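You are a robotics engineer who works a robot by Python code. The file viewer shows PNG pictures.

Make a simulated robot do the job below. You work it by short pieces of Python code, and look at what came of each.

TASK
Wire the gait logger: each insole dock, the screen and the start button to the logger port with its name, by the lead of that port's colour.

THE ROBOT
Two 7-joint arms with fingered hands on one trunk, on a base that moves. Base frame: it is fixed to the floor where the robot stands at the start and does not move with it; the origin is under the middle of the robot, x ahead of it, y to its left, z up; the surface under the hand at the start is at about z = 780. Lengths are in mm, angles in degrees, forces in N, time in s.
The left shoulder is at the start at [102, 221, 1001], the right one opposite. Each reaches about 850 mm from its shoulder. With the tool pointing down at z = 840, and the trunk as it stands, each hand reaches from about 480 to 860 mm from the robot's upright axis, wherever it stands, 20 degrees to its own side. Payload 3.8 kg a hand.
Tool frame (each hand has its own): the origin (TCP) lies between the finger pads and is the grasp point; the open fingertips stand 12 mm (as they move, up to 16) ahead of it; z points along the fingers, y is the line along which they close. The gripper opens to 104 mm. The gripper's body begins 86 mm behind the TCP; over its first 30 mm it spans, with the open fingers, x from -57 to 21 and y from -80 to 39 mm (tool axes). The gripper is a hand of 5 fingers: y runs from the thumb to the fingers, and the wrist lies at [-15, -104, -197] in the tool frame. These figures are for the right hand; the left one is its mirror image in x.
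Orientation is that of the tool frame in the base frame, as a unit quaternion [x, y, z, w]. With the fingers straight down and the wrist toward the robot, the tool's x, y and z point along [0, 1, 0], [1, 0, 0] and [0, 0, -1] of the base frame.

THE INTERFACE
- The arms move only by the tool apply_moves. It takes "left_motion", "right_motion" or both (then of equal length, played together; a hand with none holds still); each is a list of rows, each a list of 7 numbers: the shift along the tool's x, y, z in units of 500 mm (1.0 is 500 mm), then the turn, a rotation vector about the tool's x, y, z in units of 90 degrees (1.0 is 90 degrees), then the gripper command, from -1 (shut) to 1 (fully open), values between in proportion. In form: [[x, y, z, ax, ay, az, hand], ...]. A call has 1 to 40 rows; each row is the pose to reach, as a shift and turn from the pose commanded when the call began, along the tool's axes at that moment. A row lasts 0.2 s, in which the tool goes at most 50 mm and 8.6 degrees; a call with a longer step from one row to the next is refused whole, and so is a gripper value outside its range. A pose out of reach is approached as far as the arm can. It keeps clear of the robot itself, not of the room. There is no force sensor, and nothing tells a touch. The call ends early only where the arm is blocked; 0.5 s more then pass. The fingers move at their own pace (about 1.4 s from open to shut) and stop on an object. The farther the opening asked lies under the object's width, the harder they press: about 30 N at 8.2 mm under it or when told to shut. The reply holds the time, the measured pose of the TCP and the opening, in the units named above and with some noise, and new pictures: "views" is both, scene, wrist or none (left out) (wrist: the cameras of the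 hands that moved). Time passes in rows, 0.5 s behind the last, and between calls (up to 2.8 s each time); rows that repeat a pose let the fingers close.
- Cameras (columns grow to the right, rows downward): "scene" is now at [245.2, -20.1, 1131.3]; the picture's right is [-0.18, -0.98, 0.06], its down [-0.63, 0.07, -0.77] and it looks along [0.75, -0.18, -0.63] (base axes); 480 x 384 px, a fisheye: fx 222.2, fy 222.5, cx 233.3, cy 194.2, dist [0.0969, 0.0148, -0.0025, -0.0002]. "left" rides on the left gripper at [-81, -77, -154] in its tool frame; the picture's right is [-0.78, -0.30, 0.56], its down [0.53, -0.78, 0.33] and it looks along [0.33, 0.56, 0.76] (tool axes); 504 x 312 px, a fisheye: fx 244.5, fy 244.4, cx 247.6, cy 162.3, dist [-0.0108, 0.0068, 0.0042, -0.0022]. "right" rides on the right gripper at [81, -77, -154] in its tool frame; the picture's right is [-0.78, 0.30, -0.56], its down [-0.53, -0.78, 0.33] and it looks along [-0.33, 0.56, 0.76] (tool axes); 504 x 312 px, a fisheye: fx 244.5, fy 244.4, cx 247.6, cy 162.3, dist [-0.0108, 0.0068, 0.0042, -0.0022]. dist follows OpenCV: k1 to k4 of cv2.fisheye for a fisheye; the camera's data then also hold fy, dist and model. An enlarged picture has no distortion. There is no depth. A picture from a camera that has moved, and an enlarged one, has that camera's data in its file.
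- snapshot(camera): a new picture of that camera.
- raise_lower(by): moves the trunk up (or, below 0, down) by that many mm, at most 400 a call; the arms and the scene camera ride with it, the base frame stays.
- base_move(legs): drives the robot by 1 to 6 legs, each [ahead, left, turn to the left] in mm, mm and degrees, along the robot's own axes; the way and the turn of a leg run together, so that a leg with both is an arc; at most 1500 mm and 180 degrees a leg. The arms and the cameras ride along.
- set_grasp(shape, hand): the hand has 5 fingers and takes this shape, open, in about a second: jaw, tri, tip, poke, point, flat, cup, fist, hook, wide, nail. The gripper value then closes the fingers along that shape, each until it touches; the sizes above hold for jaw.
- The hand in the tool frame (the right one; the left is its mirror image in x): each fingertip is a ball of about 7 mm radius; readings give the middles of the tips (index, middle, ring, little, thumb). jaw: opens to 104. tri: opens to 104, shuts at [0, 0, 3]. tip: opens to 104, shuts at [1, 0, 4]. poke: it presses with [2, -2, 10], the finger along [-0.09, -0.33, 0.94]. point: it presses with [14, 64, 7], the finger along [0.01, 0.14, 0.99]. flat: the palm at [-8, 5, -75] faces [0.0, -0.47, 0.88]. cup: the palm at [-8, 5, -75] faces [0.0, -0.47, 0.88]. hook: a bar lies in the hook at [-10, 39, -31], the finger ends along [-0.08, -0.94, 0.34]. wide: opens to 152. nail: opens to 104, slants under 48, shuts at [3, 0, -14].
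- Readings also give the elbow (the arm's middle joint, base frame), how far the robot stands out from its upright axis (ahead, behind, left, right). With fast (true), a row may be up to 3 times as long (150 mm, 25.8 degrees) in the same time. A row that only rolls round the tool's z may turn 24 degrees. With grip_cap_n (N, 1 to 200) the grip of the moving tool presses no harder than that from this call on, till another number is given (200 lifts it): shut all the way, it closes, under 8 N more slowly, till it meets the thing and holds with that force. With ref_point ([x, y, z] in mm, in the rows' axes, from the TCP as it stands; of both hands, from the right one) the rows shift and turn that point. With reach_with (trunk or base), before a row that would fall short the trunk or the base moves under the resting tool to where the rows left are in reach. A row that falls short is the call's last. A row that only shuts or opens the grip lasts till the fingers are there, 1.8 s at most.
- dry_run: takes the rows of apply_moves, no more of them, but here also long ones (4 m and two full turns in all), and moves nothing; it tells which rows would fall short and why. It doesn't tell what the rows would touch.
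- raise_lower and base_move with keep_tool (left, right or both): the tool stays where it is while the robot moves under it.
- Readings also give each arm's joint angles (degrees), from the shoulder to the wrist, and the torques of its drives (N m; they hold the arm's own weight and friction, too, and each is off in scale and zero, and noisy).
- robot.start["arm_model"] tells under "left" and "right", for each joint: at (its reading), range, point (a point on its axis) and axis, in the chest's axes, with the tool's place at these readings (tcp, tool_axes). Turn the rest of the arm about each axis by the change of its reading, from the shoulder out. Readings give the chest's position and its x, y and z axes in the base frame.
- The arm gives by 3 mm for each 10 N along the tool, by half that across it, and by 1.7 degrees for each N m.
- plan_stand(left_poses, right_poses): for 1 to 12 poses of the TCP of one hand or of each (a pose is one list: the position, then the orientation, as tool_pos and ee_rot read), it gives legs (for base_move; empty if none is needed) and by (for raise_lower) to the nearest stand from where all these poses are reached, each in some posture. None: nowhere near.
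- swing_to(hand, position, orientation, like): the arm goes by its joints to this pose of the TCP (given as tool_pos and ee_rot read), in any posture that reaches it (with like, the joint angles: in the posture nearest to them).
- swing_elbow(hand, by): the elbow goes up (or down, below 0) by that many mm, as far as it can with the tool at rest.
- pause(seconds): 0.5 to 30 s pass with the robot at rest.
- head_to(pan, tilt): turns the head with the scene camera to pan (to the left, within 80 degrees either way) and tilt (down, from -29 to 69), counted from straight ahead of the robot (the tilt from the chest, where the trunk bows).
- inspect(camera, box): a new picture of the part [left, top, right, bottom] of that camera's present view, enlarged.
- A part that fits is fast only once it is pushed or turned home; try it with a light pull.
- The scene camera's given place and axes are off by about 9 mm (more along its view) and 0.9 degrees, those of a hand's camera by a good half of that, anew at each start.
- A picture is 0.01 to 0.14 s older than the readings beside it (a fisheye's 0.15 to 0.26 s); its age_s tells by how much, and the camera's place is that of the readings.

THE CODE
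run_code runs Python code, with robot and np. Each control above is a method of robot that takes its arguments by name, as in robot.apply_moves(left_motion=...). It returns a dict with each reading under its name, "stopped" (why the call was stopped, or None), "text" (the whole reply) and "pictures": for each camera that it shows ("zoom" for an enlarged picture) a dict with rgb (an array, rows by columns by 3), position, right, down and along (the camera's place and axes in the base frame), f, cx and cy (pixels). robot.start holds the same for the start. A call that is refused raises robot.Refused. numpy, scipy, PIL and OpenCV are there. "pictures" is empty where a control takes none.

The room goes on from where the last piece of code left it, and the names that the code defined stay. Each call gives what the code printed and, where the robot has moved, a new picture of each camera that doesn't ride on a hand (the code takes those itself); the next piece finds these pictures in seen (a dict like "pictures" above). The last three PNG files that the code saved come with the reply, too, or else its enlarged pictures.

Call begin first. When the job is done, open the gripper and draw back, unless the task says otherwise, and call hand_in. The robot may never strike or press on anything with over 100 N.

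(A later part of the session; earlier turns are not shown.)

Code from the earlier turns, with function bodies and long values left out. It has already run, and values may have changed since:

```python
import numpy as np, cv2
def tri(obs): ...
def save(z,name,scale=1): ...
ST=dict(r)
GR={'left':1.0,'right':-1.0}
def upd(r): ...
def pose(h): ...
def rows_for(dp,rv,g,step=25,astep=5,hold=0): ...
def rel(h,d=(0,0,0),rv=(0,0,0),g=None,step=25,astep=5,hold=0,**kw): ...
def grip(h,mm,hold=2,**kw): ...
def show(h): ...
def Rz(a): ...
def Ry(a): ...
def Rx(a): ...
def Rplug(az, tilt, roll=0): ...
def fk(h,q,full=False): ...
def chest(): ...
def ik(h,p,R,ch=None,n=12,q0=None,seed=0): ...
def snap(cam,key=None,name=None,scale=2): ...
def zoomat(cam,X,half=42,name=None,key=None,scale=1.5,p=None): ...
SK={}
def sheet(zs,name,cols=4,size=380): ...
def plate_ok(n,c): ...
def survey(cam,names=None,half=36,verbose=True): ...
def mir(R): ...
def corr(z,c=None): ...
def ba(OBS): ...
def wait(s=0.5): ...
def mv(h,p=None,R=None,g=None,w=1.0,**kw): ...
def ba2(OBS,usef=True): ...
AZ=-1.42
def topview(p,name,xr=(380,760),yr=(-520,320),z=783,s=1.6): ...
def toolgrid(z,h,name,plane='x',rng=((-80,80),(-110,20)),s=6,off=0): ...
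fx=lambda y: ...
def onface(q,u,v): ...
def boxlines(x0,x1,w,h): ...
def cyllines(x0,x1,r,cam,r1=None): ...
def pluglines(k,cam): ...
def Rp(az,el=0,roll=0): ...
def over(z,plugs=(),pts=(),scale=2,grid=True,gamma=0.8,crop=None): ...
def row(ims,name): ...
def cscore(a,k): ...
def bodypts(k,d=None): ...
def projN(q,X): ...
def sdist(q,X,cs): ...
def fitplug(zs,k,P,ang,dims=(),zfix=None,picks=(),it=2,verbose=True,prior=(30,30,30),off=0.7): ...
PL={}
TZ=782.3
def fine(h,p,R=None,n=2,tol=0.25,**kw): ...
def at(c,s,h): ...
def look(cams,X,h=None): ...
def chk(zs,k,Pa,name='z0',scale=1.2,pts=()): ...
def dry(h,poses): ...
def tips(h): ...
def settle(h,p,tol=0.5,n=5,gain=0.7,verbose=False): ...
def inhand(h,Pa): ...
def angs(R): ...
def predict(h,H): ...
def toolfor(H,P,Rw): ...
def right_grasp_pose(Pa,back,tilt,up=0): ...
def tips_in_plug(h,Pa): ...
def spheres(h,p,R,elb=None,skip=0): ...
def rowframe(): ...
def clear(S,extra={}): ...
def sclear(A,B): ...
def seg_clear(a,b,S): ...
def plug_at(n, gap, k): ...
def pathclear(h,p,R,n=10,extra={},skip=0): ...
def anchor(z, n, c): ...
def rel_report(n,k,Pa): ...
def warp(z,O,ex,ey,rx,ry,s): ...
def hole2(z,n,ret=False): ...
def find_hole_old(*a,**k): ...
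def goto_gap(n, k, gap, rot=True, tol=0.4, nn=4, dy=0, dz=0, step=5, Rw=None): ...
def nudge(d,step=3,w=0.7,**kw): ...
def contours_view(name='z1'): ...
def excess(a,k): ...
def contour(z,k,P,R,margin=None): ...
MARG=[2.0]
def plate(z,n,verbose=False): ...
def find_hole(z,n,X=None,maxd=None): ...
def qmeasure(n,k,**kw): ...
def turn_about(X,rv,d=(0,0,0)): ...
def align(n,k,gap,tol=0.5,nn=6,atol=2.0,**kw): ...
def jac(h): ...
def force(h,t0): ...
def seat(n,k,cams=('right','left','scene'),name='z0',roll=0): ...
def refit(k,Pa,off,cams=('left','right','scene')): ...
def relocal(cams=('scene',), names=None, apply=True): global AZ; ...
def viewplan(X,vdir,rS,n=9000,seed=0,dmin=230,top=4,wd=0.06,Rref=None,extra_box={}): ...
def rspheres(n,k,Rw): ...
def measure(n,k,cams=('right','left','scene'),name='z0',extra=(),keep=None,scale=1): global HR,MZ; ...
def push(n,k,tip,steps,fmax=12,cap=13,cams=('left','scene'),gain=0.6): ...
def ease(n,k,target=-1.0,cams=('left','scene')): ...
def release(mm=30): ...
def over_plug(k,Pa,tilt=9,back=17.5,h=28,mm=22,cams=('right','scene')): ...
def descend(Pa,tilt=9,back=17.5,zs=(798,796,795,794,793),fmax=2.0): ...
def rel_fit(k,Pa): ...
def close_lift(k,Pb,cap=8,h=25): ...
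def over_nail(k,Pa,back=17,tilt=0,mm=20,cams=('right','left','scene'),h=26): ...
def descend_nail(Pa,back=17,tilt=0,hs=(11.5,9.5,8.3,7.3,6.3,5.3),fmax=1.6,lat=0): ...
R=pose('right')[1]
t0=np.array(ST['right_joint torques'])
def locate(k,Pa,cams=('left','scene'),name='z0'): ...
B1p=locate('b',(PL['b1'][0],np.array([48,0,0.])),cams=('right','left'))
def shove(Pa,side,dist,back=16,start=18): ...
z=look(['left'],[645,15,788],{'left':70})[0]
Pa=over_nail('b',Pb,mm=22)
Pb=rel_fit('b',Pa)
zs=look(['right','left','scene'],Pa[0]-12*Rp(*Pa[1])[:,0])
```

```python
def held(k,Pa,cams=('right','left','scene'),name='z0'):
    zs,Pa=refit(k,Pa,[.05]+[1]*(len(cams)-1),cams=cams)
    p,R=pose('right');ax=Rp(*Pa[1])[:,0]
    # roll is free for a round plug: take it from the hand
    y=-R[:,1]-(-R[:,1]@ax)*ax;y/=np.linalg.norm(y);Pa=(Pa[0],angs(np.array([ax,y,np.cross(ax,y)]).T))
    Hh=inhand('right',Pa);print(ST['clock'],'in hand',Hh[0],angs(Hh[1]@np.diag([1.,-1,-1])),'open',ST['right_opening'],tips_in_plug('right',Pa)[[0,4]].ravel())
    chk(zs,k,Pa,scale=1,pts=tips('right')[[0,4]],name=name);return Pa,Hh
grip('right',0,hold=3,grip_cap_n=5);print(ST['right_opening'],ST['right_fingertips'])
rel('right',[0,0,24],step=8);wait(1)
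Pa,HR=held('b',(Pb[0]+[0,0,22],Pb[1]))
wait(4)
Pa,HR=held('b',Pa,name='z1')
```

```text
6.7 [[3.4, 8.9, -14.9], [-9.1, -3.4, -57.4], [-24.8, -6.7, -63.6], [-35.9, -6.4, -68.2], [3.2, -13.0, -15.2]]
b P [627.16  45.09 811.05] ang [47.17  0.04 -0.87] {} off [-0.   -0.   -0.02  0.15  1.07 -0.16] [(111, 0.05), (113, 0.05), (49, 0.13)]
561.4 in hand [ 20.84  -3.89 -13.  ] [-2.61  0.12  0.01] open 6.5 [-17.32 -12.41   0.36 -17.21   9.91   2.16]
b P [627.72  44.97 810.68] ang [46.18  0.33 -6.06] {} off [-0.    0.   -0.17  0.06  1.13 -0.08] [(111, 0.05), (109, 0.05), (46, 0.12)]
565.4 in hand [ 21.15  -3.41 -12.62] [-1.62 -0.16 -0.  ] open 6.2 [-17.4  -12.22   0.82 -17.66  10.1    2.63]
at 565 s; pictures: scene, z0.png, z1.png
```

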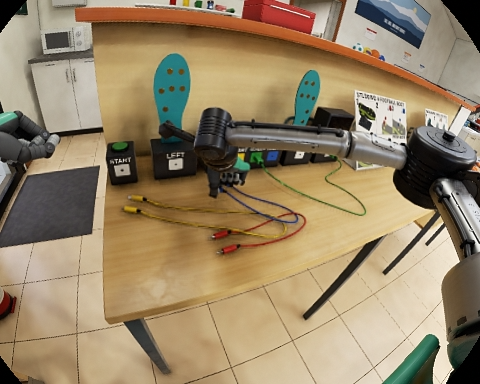

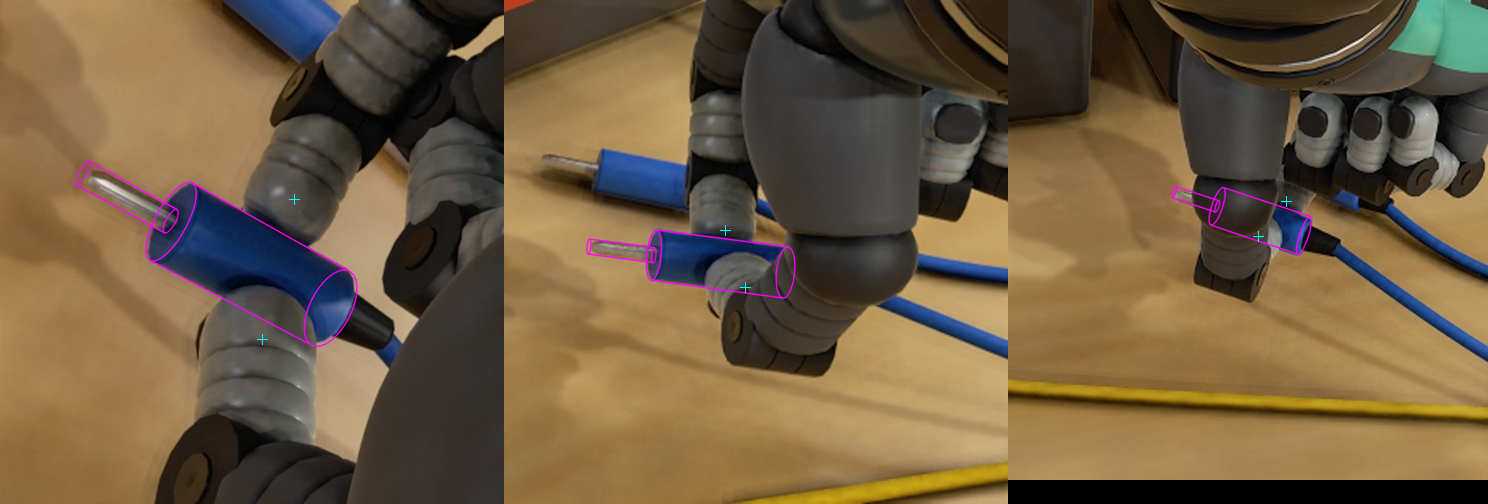

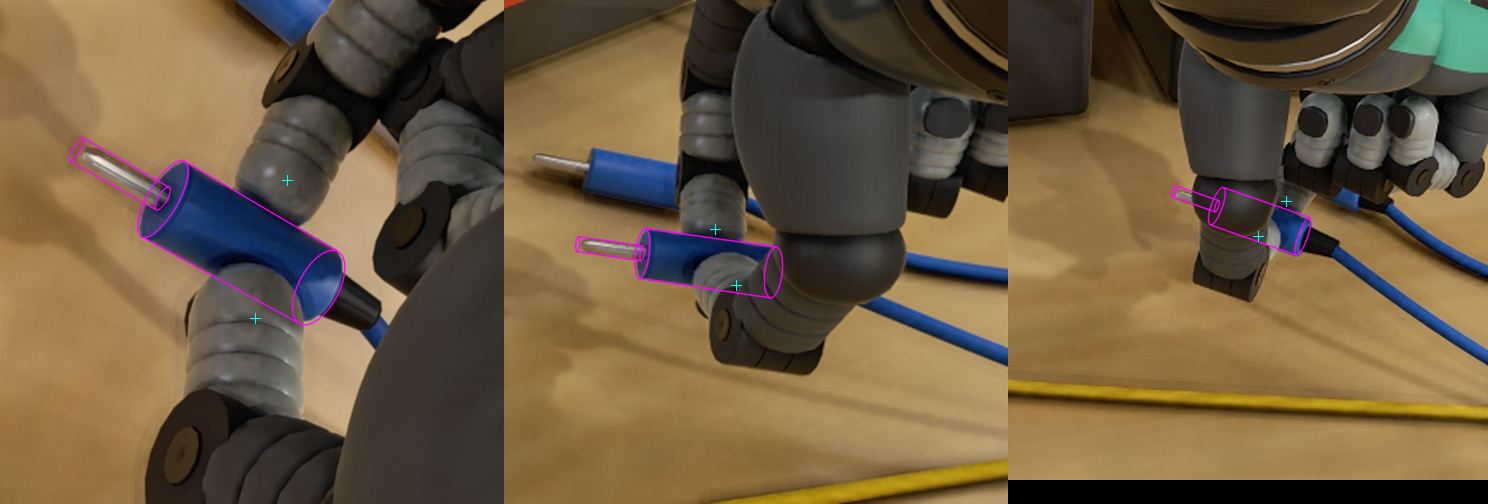

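```python
for i in range(4):
    wait(6)
    Pa,HR=held('b',Pa)
```

```text
b P [627.61  45.01 810.71] ang [46.14  0.28  1.44] {} off [-0.   -0.   -0.05  0.13  1.13  0.01] [(113, 0.05), (114, 0.05), (48, 0.12)]
571.4 in hand [ 21.09  -3.51 -12.66] [-1.58 -0.12 -0.  ] open 6.2 [-17.34 -12.34   0.78 -17.62   9.98   2.58]
b P [627.63  44.98 810.67] ang [46.08  0.22  1.42] {} off [-0.   -0.   -0.06  0.14  1.15  0.01] [(110, 0.05), (111, 0.05), (48, 0.1)]
577.4 in hand [ 21.09  -3.47 -12.62] [-1.52 -0.06 -0.  ] open 6.2 [-17.32 -12.32   0.8  -17.63  10.     2.6 ]
b P [627.72  44.98 810.68] ang [46.17  0.32  1.44] {} off [-0.   -0.   -0.12  0.09  1.11 -0.06] [(109, 0.05), (110, 0.05), (46, 0.13)]
583.4 in hand [ 21.15  -3.42 -12.62] [-1.61 -0.15 -0.  ] open 6.2 [-17.4  -12.23   0.82 -17.67  10.08   2.62]
b P [627.59  45.04 810.8 ] ang [46.18  0.4  -3.04] {} off [-0.   -0.   -0.04  0.1   1.12 -0.06] [(111, 0.05), (112, 0.06), (46, 0.09)]
589.4 in hand [ 21.11  -3.55 -12.75] [-1.62 -0.24 -0.01] open 6.2 [-17.36 -12.36   0.72 -17.62   9.95   2.53]
at 589 s; pictures: scene, z0.png
```

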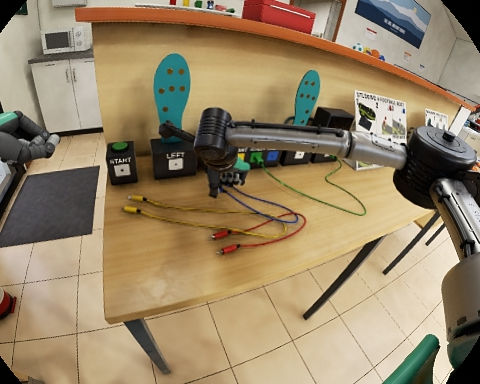

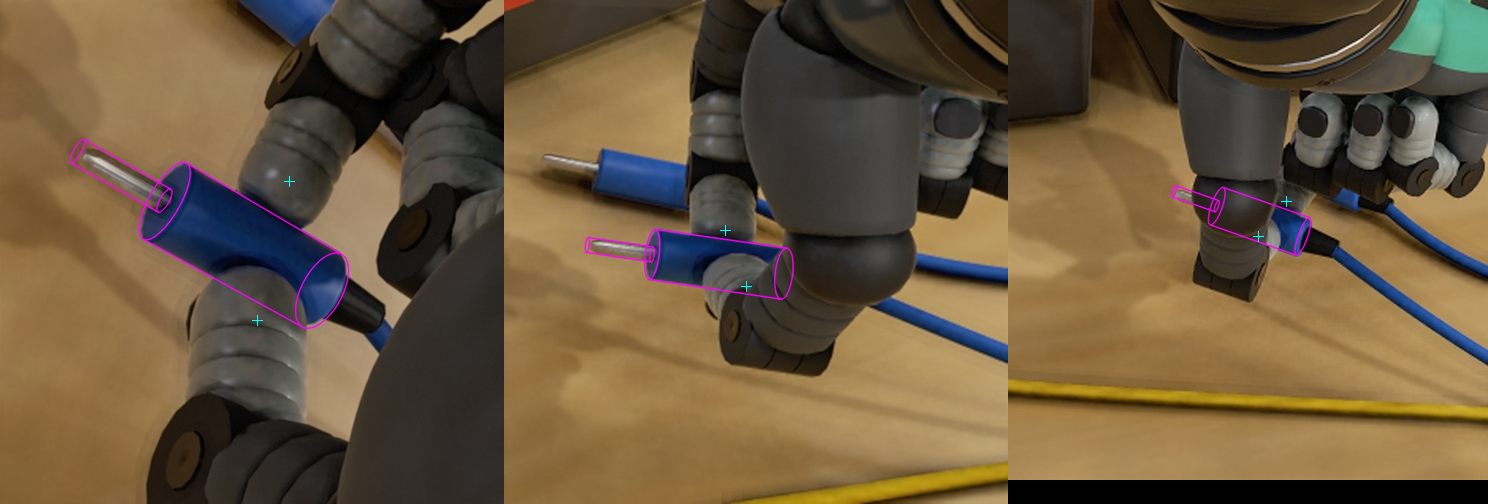

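```python
W=[([565,-25,900],45,10),([525,-80,1000],45,30),([515,-100,1100],45,50),([512,-105,1200],45,60),([512,-105,1300],45,65)]
r=dry('right',[toolfor(HR,P,Rp(az,el)) for P,az,el in W])
upd(robot.head_to(pan=-35,tilt=14))
def overview(name='z0',X=[540,-90,850],h=62): 
    z=zoomat('scene',X,h);return z
zs=[]
for P,az,el in W[:2]:
    mv('right',*toolfor(HR,P,Rp(az,el)),step=8,astep=3,w=0.7);zs.append(overview(h=85,X=[540,-60,850]));print(ST['right_opening'])
row([over(z,scale=1.6,grid=False) for z in zs],'z0');show('right')
```

```text
every row is in reach
right fingertips at the last pose, as now bent (base frame): [[516.0, -117.0, 1284.0], [476.0, -141.0, 1291.0], [465.0, -148.0, 1280.0], [457.0, -154.0, 1272.0], [499.0, -103.0, 1284.0]]
6.2
6.2
right [516.4 -89.6 978. ] x [0.63 0.59 0.5 ] y [ 0.69 -0.72 -0.01] z [ 0.35  0.35 -0.87] open 6.2 q [134.1, 93.0, -88.4, 128.8, 72.2, -81.1, 91.8] elb [110.9, -259.8, 1012.8]
at 599 s; pictures: scene, z0.png
```

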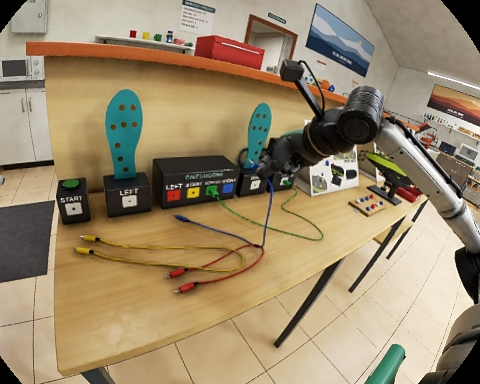

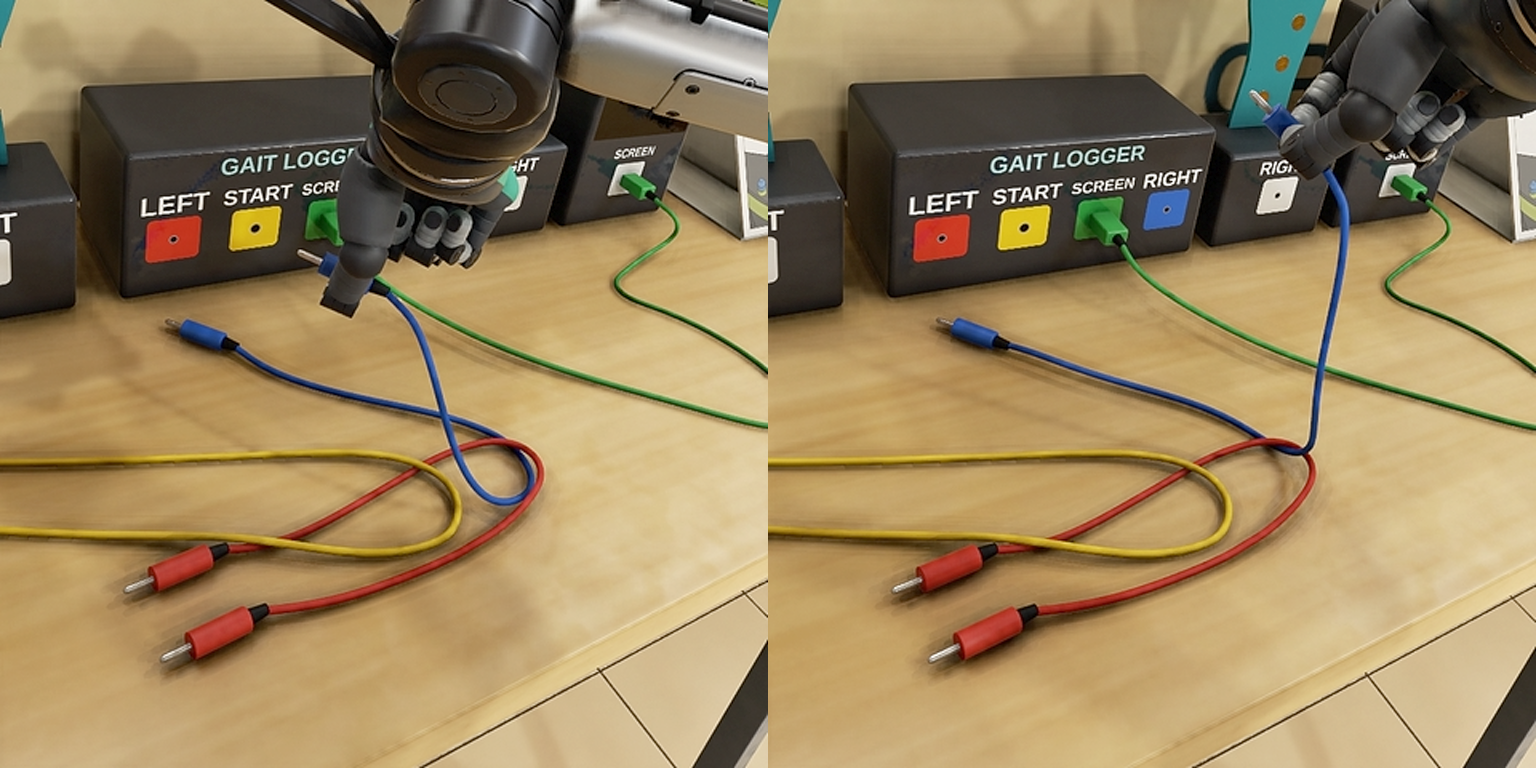

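```python
zs=[]
for P,az,el in [([505,-100,1070],45,50),([495,-105,1140],45,58)]:
    mv('right',*toolfor(HR,P,Rp(az,el)),step=6,astep=3,w=1);zs.append(overview(h=100,X=[530,-60,890]));print(ST['right_opening'])
row([over(z,scale=1.6,grid=False) for z in zs],'z0');show('right')
```

```text
6.2
6.2
right [ 497.8 -107.1 1113.8] x [0.4  0.36 0.84] y [ 0.7  -0.71 -0.02] z [ 0.59  0.6  -0.54] open 6.2 q [145.9, 100.9, -82.2, 124.3, 86.3, -71.1, 92.5] elb [79.8, -262.3, 991.8]
at 610 s; pictures: scene, z0.png
```

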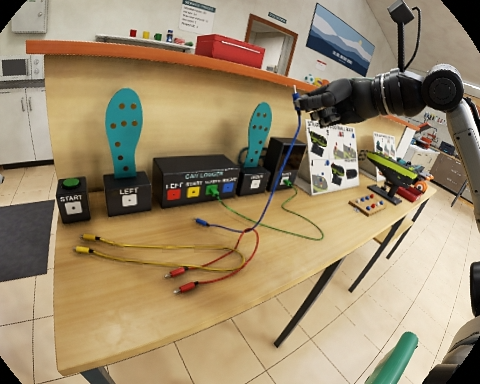

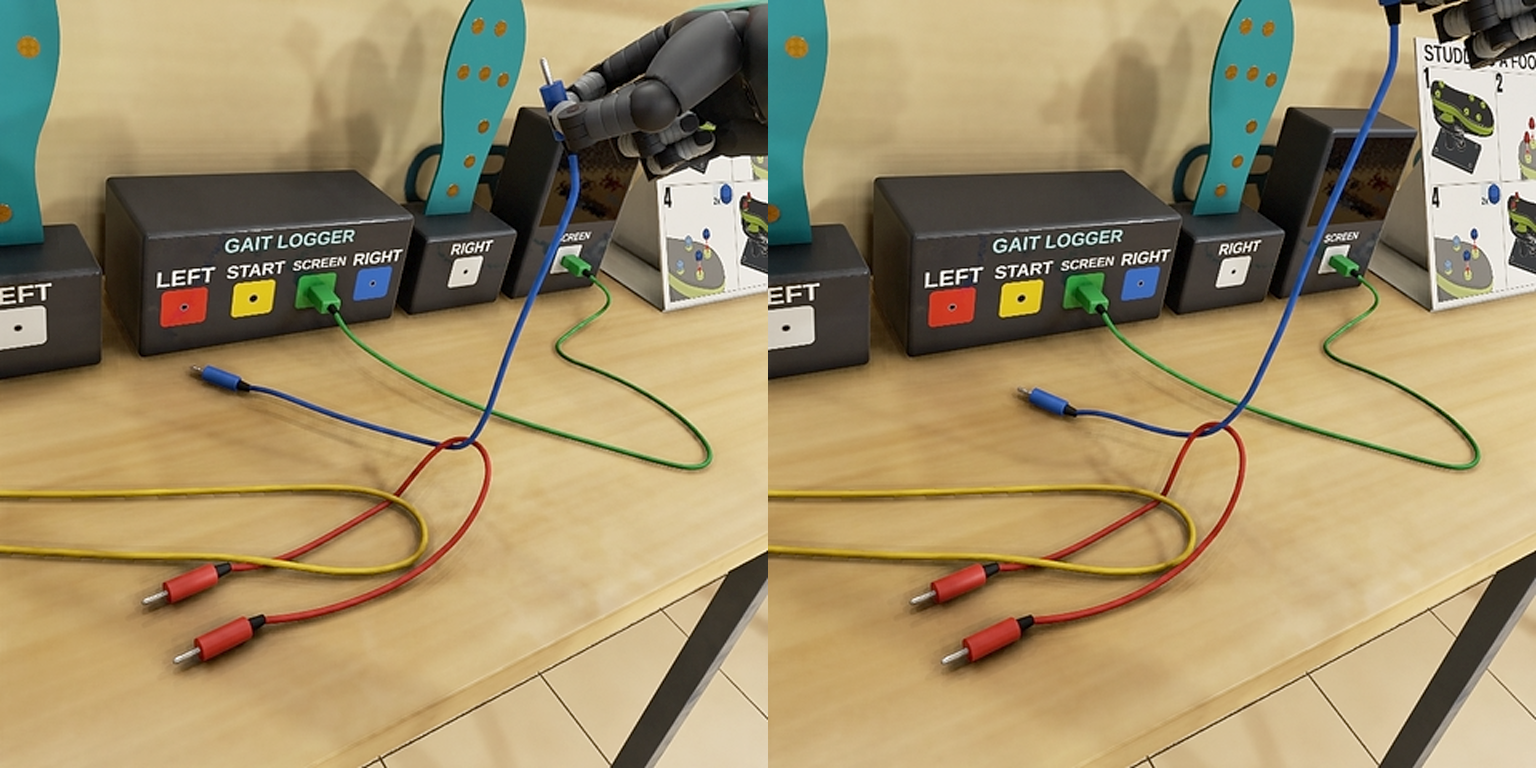

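```python
zs=[]
for P,az,el in [([485,-115,1210],45,62),([485,-125,1270],45,65)]:
    mv('right',*toolfor(HR,P,Rp(az,el)),step=5,astep=3,w=1.5);zs.append(overview(h=75,X=[520,-60,850]));print(ST['right_opening'])
row([over(z,scale=1.6,grid=False) for z in zs],'z0');show('right')
```

```text
6.8
6.4
right [ 488.4 -123.4 1247.4] x [0.32 0.28 0.91] y [ 0.7  -0.72 -0.02] z [ 0.64  0.64 -0.42] open 6.4 q [149.5, 87.1, -70.3, 106.0, 90.6, -80.4, 92.0] elb [123.8, -259.6, 1039.8]
at 621 s; pictures: scene, z0.png
```

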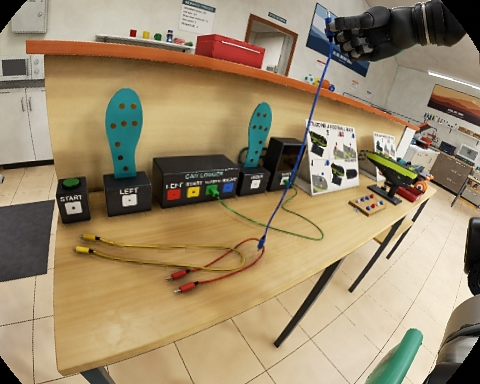

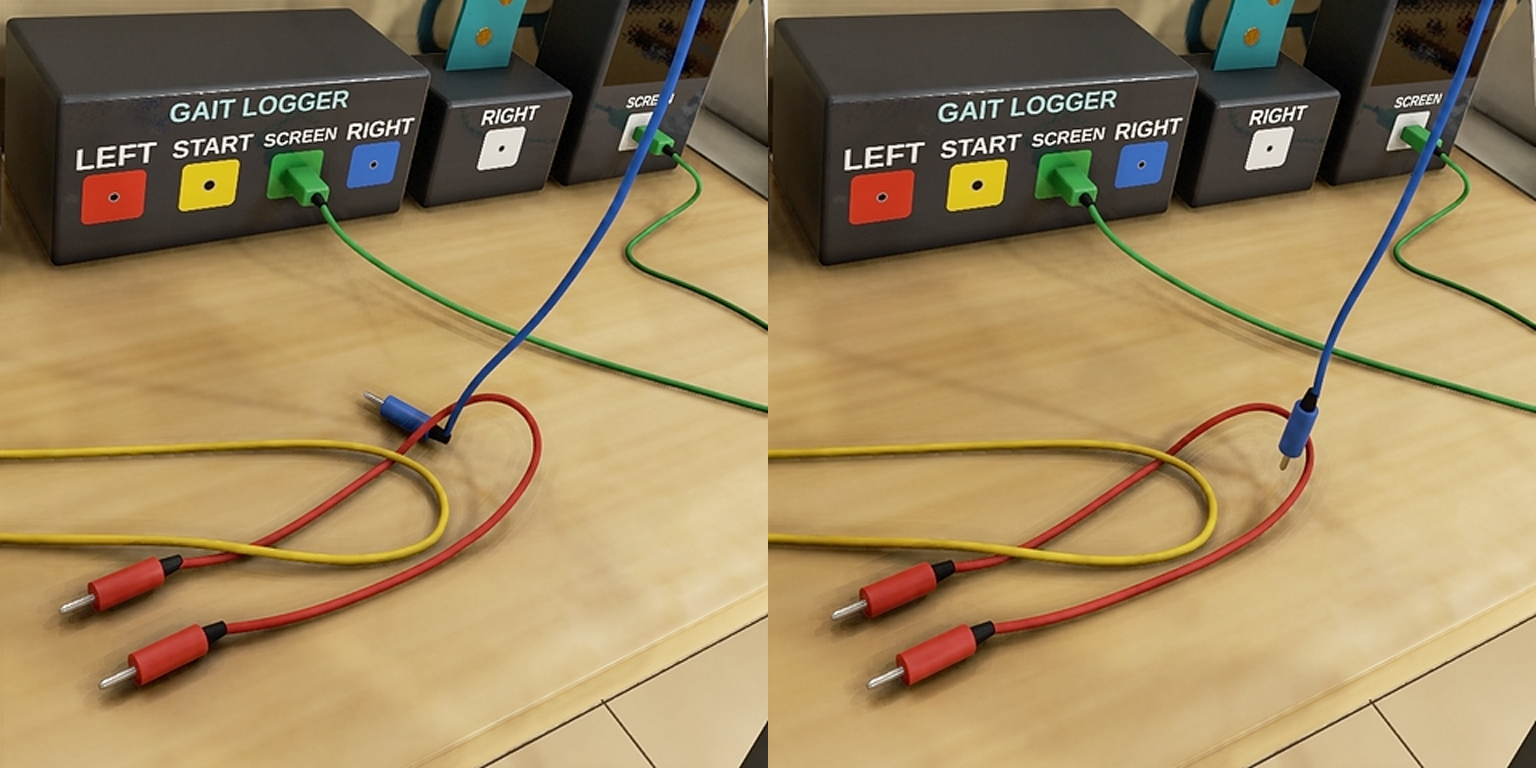

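```python
mv('right',*toolfor(HR,[485,-125,1320],Rp(45,65)),step=5,astep=3,w=1.5)
mv('right',*toolfor(HR,[560,-220,1320],Rp(25,65)),step=5,astep=2,w=3);show('right')
Pa=predict('right',HR)
za=zoomat('scene',[560,-200,850],70);zb=zoomat('left',[560,-200,850],60)
row([over(z,scale=1.5) for z in(za,zb)],'z0')
topview(zoomat('scene',[560,-200,790],110),'z1',xr=(380,730),yr=(-520,150))
```

```text
right [ 563.7 -221.8 1295.6] x [0.41 0.16 0.9 ] y [ 0.41 -0.91 -0.03] z [ 0.82  0.38 -0.43] open 6.4 q [148.4, 71.4, -69.9, 83.1, 67.9, -85.0, 93.1] elb [187.1, -234.9, 1088.1]
at 634 s; pictures: scene, z0.png, z1.png
```

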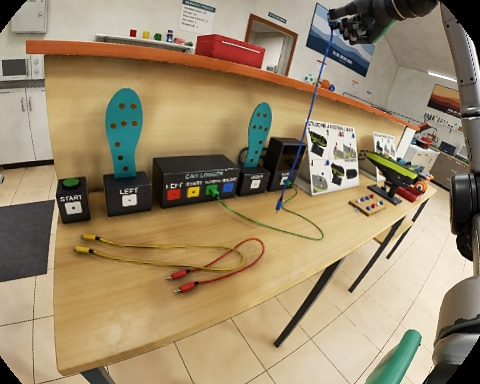

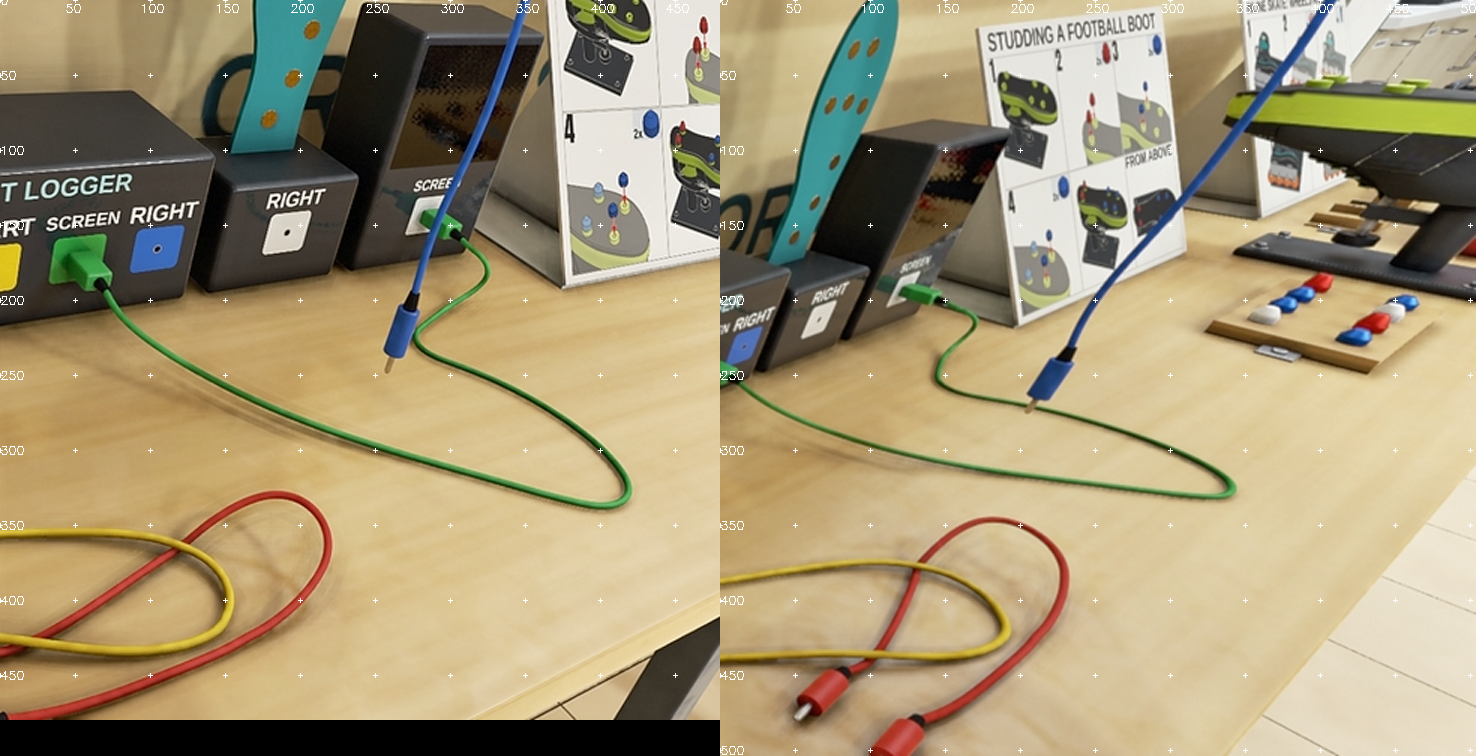

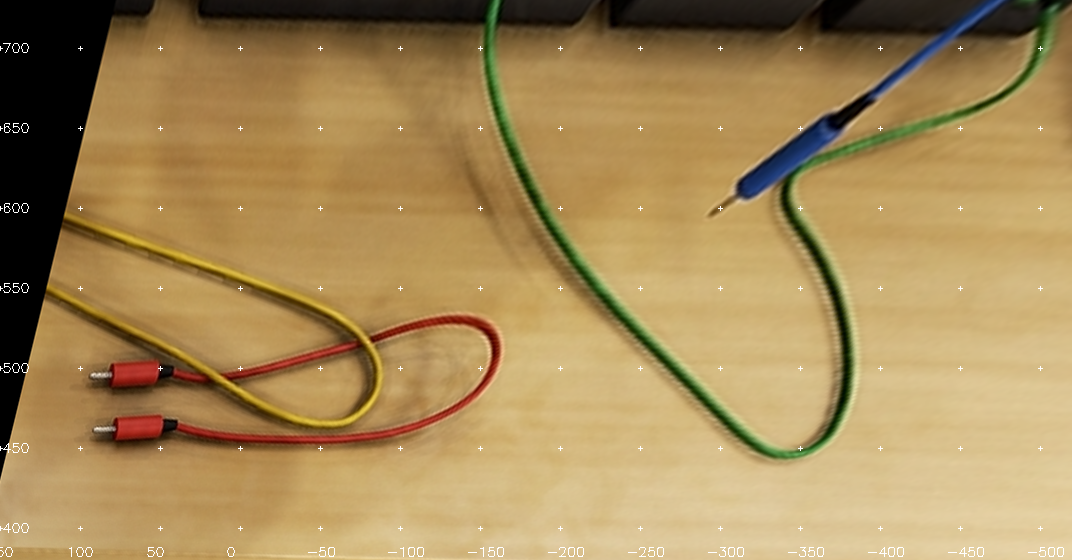

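```python
tipb,e=tri([(corr(za),258,248),(corr(zb),205,274)]);print(tipb,e,Pa)
off=tipb-Pa[0]
L=np.array([632,-258,TZ+12])-off
r=dry('right',[toolfor(HR,L,Rp(20,65))])
mv('right',*toolfor(HR,L,Rp(20,65)),step=4,astep=2,w=4)
zs=[zoomat('scene',[600,-260,830],50)]
mv('right',*toolfor(HR,L+[-45,-8,-22],Rp(20,62)),step=3,astep=2,w=0.5)
mv('right',*toolfor(HR,L+[-95,-18,-70],Rp(20,58)),step=4,astep=2,w=1)
zs+=[zoomat('scene',[600,-260,830],50)]
row([over(z,scale=1.5,grid=False) for z in zs],'z0');show('right')
```

```text
[ 539.25 -218.11  840.95] [np.float64(1.0074988112579817), np.float64(1.0074988112579377)] (array([ 560.4 , -220.1 , 1320.23]), array([24.69, 64.51,  0.12]))
every row is in reach
right fingertips at the last pose, as now bent (base frame): [[649.0, -274.0, 1260.0], [604.0, -278.0, 1267.0], [590.0, -280.0, 1255.0], [581.0, -282.0, 1247.0], [641.0, -254.0, 1260.0]]
right [ 559.8 -280.7 1179.5] x [0.52 0.15 0.84] y [ 0.33 -0.94 -0.03] z [ 0.79  0.29 -0.54] open 6.3 q [137.6, 86.6, -72.0, 94.5, 67.2, -78.9, 92.9] elb [136.8, -258.1, 1035.7]
at 654 s; pictures: scene, z0.png
```

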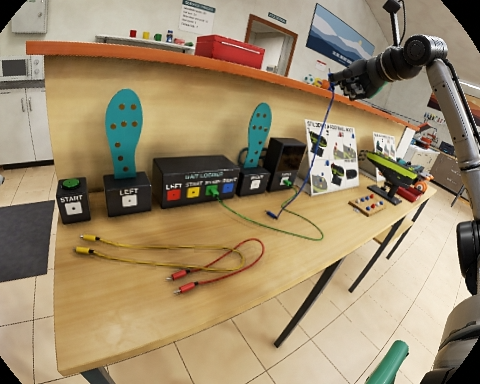

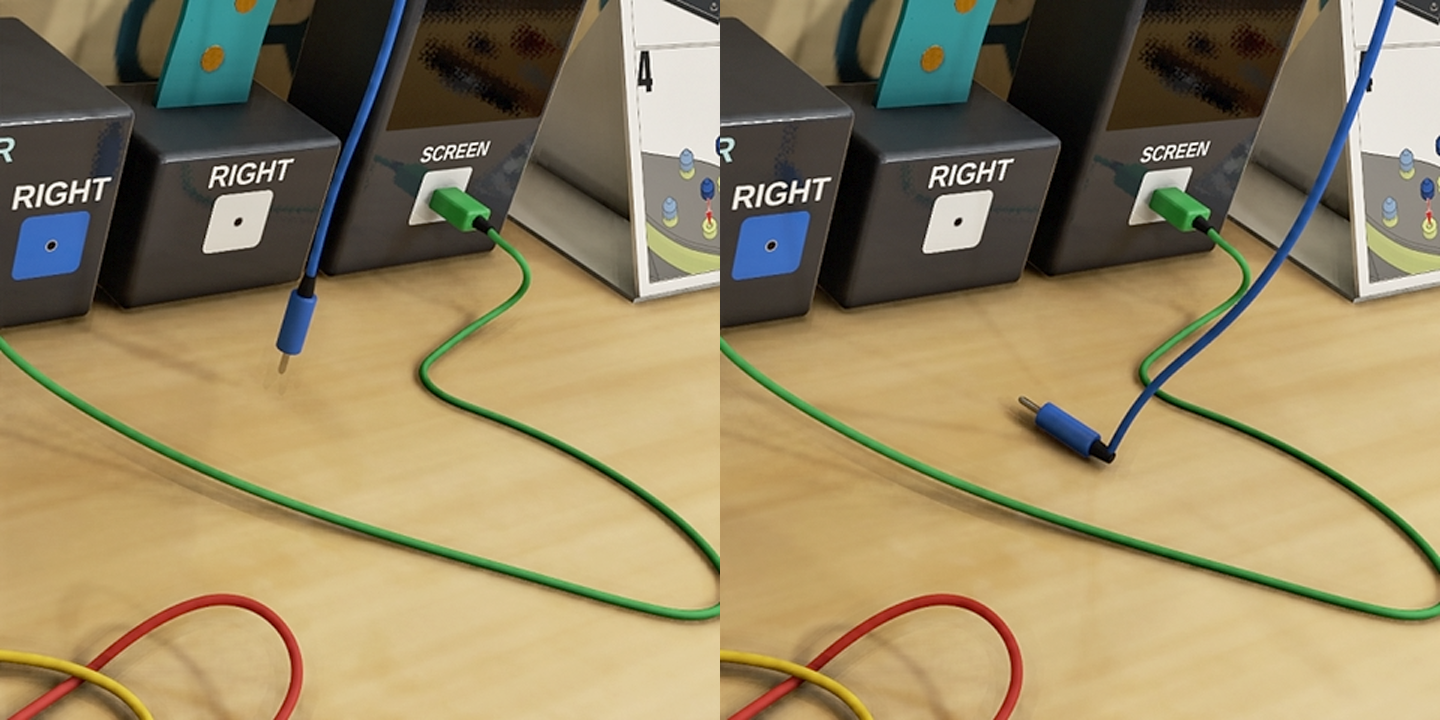

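```python
W=[([500,-285,1100],15,45,0),([490,-250,1000],5,25,0),([540,-200,910],0,8,0),([600,-180,860],AZ,0,0)]
r=dry('right',[toolfor(HR,P,Rp(az,el,ro)) for P,az,el,ro in W]+[toolfor(HR,plug_at('Lb',-14,'b'),Rp(AZ,0,0))])
for P,az,el,ro in W: mv('right',*toolfor(HR,P,Rp(az,el,ro)),step=6,astep=2.5,w=0.5)
show('right');upd(robot.head_to(pan=-35,tilt=20));wait(0.5)
Rb=Rp(AZ,0,0)
V=viewplan(SK['Lb'],[-0.3,0.87,0.4],rspheres('Lb','b',Rb))
z=zoomat('scene',[600,-200,830],65,'z0',scale=2)
```

```text
every row is in reach
right fingertips at the last pose, as now bent (base frame): [[696.0, -191.0, 826.0], [684.0, -178.0, 870.0], [668.0, -176.0, 877.0], [657.0, -174.0, 882.0], [696.0, -169.0, 828.0]]
right [ 578.9 -183.5  846.6] x [ 1.   -0.06 -0.  ] y [-0.06 -1.    0.  ] z [-0.  0. -1.] open 6.3 q [116.5, 60.8, -93.9, 89.2, 60.6, -111.1, 114.4] elb [267.7, -207.8, 1024.6]
-10 (np.float64(28.1), 'wall', 2) [(np.float64(17.133437517145794), array([111.99,  36.26, -96.5 ,  48.39,  59.15, -97.87, 102.91]), array([ 352.79, -116.14, 1016.3 ]))]
50 (np.float64(72.1), 'logger', 2) [(np.float64(13.184622188370028), array([ 117.48,   50.62, -102.85,   74.13,   63.51, -101.82,  113.35]), array([ 306.37, -174.6 , 1030.28]))]
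tcp [ 709.66   78.37 1032.82] cam [572.52 205.86 998.96] dir [-0.32  0.86  0.39] 446 q [100.  10. -72.  58.  -3.  25.  66.] ((np.float64(24.8), 'insL', 1), 142)
tcp [710.51 125.88 932.9 ] cam [ 558.59  198.61 1021.42] dir [-0.34  0.83  0.43] 453 q [ 82.  18. -61.  84.  25. -25.  75.] ((np.float64(27.0), 'insL', 1), 203)
tcp [676.81  80.82 938.07] cam [ 566.95  210.21 1024.06] dir [-0.32  0.84  0.43] 462 q [ 86.   8. -53.  63. 103. -36. -20.] ((np.float64(32.9), 'insL', 1), 150)
tcp [707.79 188.47 918.15] cam [ 558.87  253.25 1017.31] dir [-0.31  0.87  0.39] 498 q [ 84.  25. -57.  85.  60. -32.  27.] ((np.float64(22.7), 'start', 0), 253)
at 674 s; pictures: scene, z0.png
```

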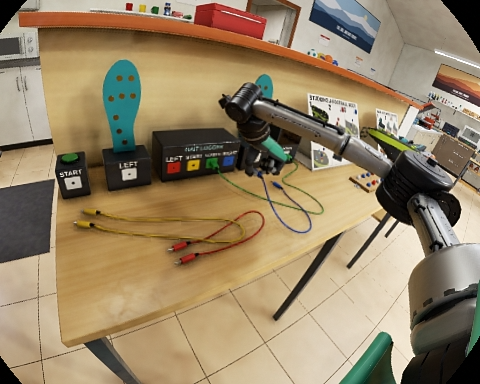

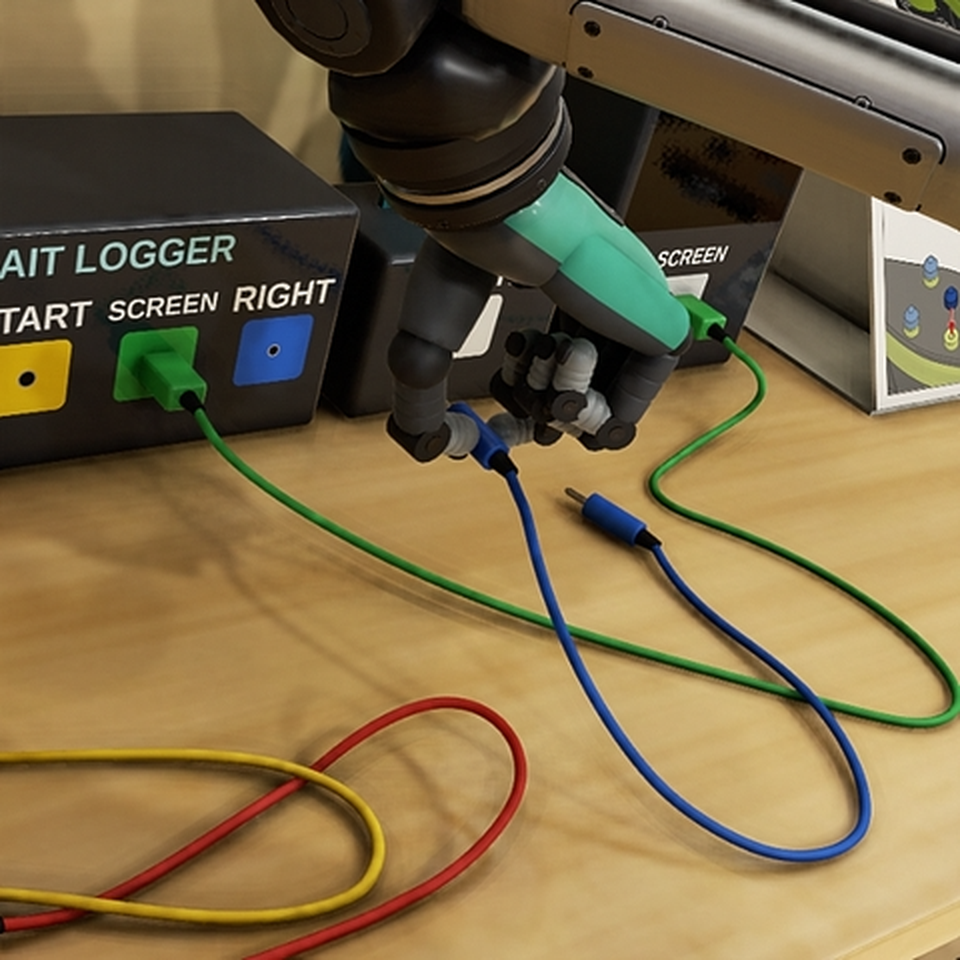

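```python
rS=rspheres('Lb','b',Rb)
V=viewplan(SK['Lb'],[-0.2,0.9,0.35],rS,n=14000,Rref=Rplug(90,-45,-10),seed=1)
```

```text
-10 (np.float64(28.1), 'wall', 2) [(np.float64(17.133437517145794), array([111.99,  36.26, -96.5 ,  48.39,  59.15, -97.87, 102.91]), array([ 352.79, -116.14, 1016.3 ]))]
50 (np.float64(72.1), 'logger', 2) [(np.float64(13.184622188370028), array([ 117.48,   50.62, -102.85,   74.13,   63.51, -101.82,  113.35]), array([ 306.37, -174.6 , 1030.28]))]
tcp [555.58 102.38 914.43] cam [609.42 264.09 999.03] dir [-0.21  0.91  0.36] 488 q [ 70.  21. -51.  97.  86. -49. 109.] ((np.float64(66.4), 'table', 1), 157)
tcp [730.86 165.8  941.78] cam [ 590.9   273.14 1013.16] dir [-0.24  0.9   0.37] 505 q [ 85.  14. -48.  64. 100. -36. -29.] ((np.float64(20.5), 'insL', 1), 241)
tcp [574.02  80.48 880.52] cam [ 638.1   192.1  1020.66] dir [-0.18  0.87  0.46] 427 q [ 92.  16. -68.  83.  87. -62. 117.] ((np.float64(56.2), 'table', 1), 161)
tcp [565.    17.51 907.17] cam [ 625.74  160.14 1017.51] dir [-0.22  0.85  0.48] 400 q [ 88.  10. -66.  81.  86. -49. 118.] ((np.float64(69.4), 'table', 1), 100)
at 674 s; pictures: none, as the robot has not moved
```

```python
mv('left',V[2][0],V[2][1],step=15,astep=4,w=0);show('left')
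Pa,HR=held('b',predict('right',HR),name='z1')
mv('right',*toolfor(HR,plug_at('Lb',70,'b'),Rb),step=6);
ANC={};Pa,tip=measure('Lb','b',name='z1')
mv('right',*toolfor(HR,plug_at('Lb',25,'b'),Rb),step=6);show('right')
Pa,tip=measure('Lb','b');contours_view('z2')
```

```text
left [575.9  81.2 880.8] x [-0.81  0.33 -0.48] y [ 0.53  0.08 -0.85] z [-0.24 -0.94 -0.24] open 0.0 q [75.6, 5.4, -44.7, 83.2, 66.3, -78.5, 113.1] elb [354.6, 479.9, 863.2]
b P [ 600.17 -182.16  860.39] ang [-2.35  3.94 -9.77] {} off [ 0.    0.    0.56 -1.62 -0.3  -0.94] [(118, 0.05), (63, 0.07), (97, 0.06)]
678.8 in hand [ 21.21  -2.53 -13.78] [-0.86 -4.17 -0.06] open 6.3 [-17.32 -12.07   0.17 -18.25  10.54   2.16]
  plate right {}
   right no hole
   left anchor [ 0.43  0.35 -0.51]
   scene anchor [0.07 0.   0.11]
b P [ 628.46 -177.2   823.67] ang [-1.86 -0.08  0.03] {} off [-0.16  0.69  0.07  0.   -0.04  0.24] [(82, 0.11), (52, 0.03), (80, 0.06)]
   in hand [ 20.94  -2.06 -11.83] [-0.54 -3.82  0.3 ] open 6.3
Lb: tip (ahead,left,up) [-71.14   0.14  -1.37] yaw,pitch,roll [-0.44 -0.08  0.03]
right [ 653.3 -180.7  814. ] x [ 1.   -0.03 -0.07] y [-0.03 -1.    0.01] z [-0.07 -0.   -1.  ] open 6.3 q [111.4, 43.2, -94.3, 60.8, 58.3, -103.9, 104.1] elb [334.3, -144.2, 1014.4]
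   right no hole
  plate left {}
   left anchor [ 0.46  0.62 -0.65]
  plate scene {'r': (17.74, 42)}
   scene anchor [ 0.01 -0.08  0.08]
b P [ 674.12 -179.    824.97] ang [-1.33 -0.43  0.13] {} off [-0.06  0.05  0.1   0.04 -0.2   0.24] [(105, 0.07), (83, 0.05), (78, 0.1)]
   in hand [ 19.94  -2.31 -12.41] [-0.5  -3.58  0.39] open 6.3
Lb: tip (ahead,left,up) [-25.45  -0.4   -0.16] yaw,pitch,roll [ 0.09 -0.43  0.13]
at 686 s; pictures: scene, z1.png, z0.png, z2.png
```

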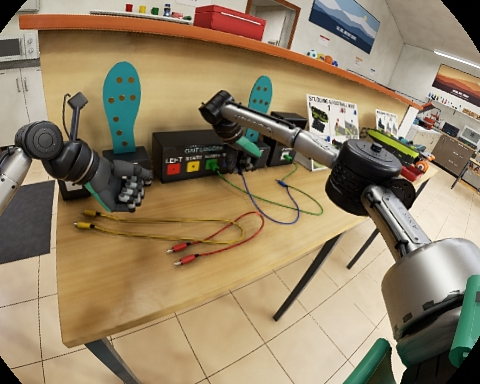

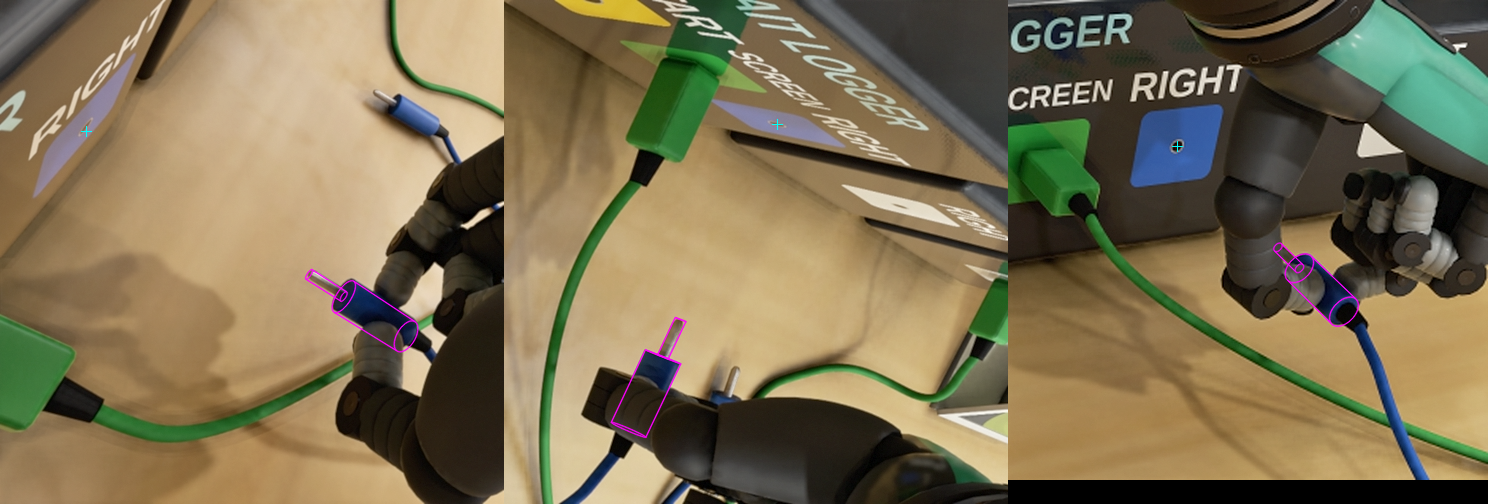

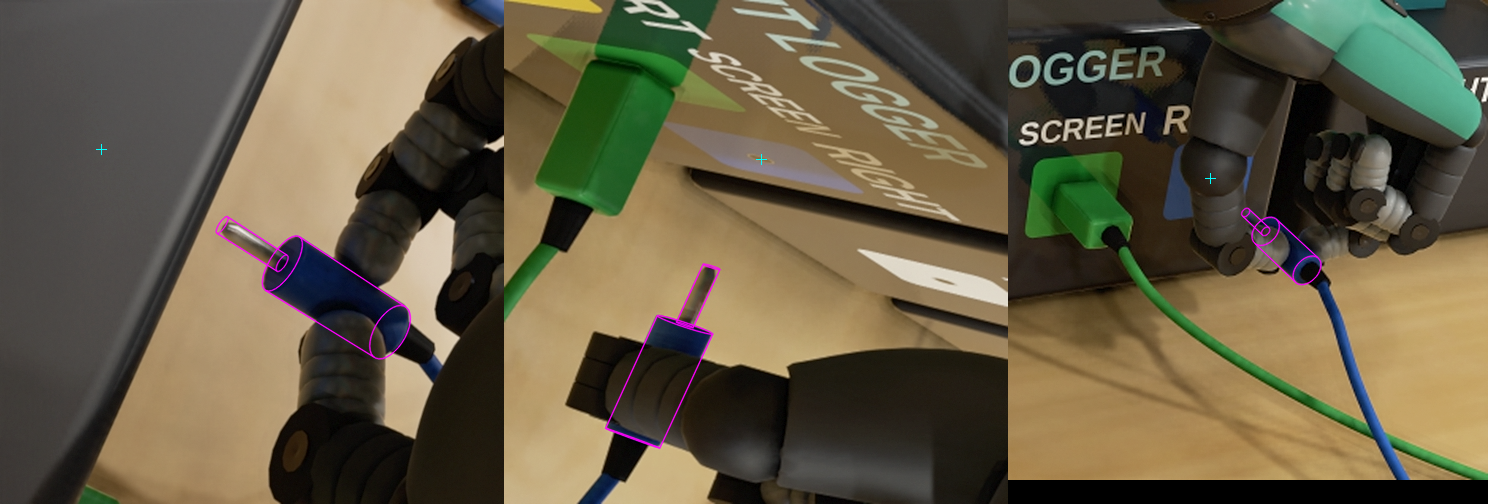

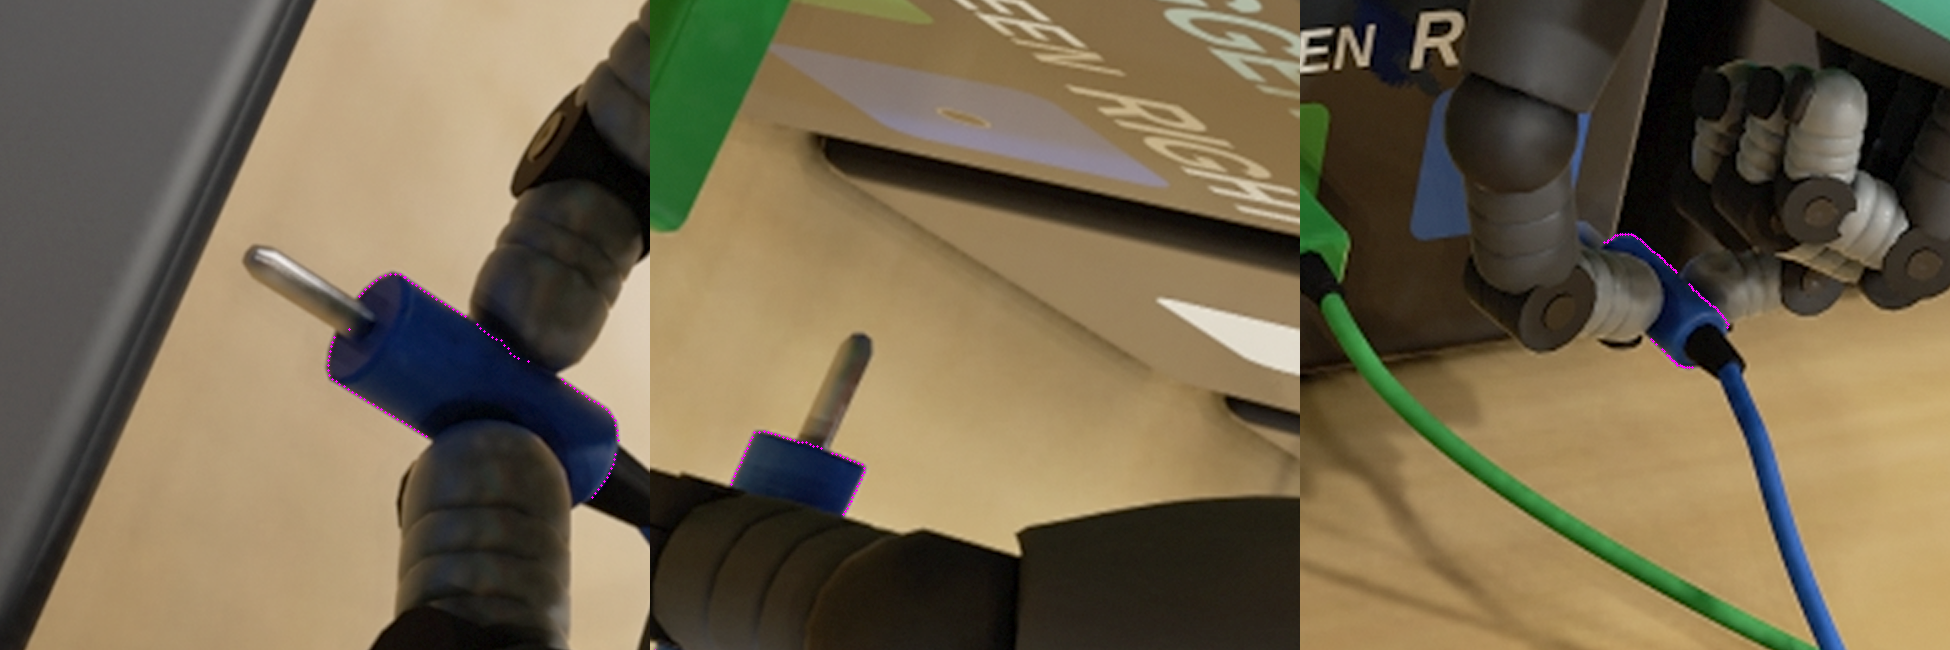

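```python
LS=('left','scene')
nudge([15,-tip[1],-tip[2]],step=3)
Pa,tip=align('Lb','b',9,tol=0.8,nn=2,cams=LS,scale=1.4)
nudge([6,-tip[1]*.7,-tip[2]*.7],step=1.5)
Pa,tip=align('Lb','b',2.5,tol=0.55,nn=5,cams=LS,scale=1.4)
print(clear(spheres('right',*pose('right'))[4:]))
```

```text
nudge [15.    0.4   0.16] read [14.47  1.26  0.3 ] tq [20.88, 0.66, 6.91, -0.61, -0.93, -0.17, 0.05]
Lb: tip (ahead,left,up) [-9.7   0.15  0.5 ] yaw,pitch,roll [1.37 0.56 0.53] | []  [ 0.09  0.03 -0.15  0.22] [(85, 0.05), (75, 0.09)] open 6.3
nudge [ 6.   -0.1  -0.35] read [ 5.97  1.15 -1.2 ] tq [21.15, 0.72, 6.47, -0.54, -0.92, -0.14, 0.03]
Lb: tip (ahead,left,up) [-4.19  0.38 -1.14] yaw,pitch,roll [1.19 0.39 0.01] | []  [ 0.04  0.01 -0.06  0.12] [(83, 0.09), (62, 0.08)] open 6.3
Lb: tip (ahead,left,up) [-2.92 -0.05  0.3 ] yaw,pitch,roll [1.35 0.49 0.3 ] | []  [ 0.06  0.02 -0.09  0.16] [(80, 0.06), (67, 0.06)] open 6.3
(np.float64(32.2), 'wall', 2)
at 692 s; pictures: scene, z0.png
```

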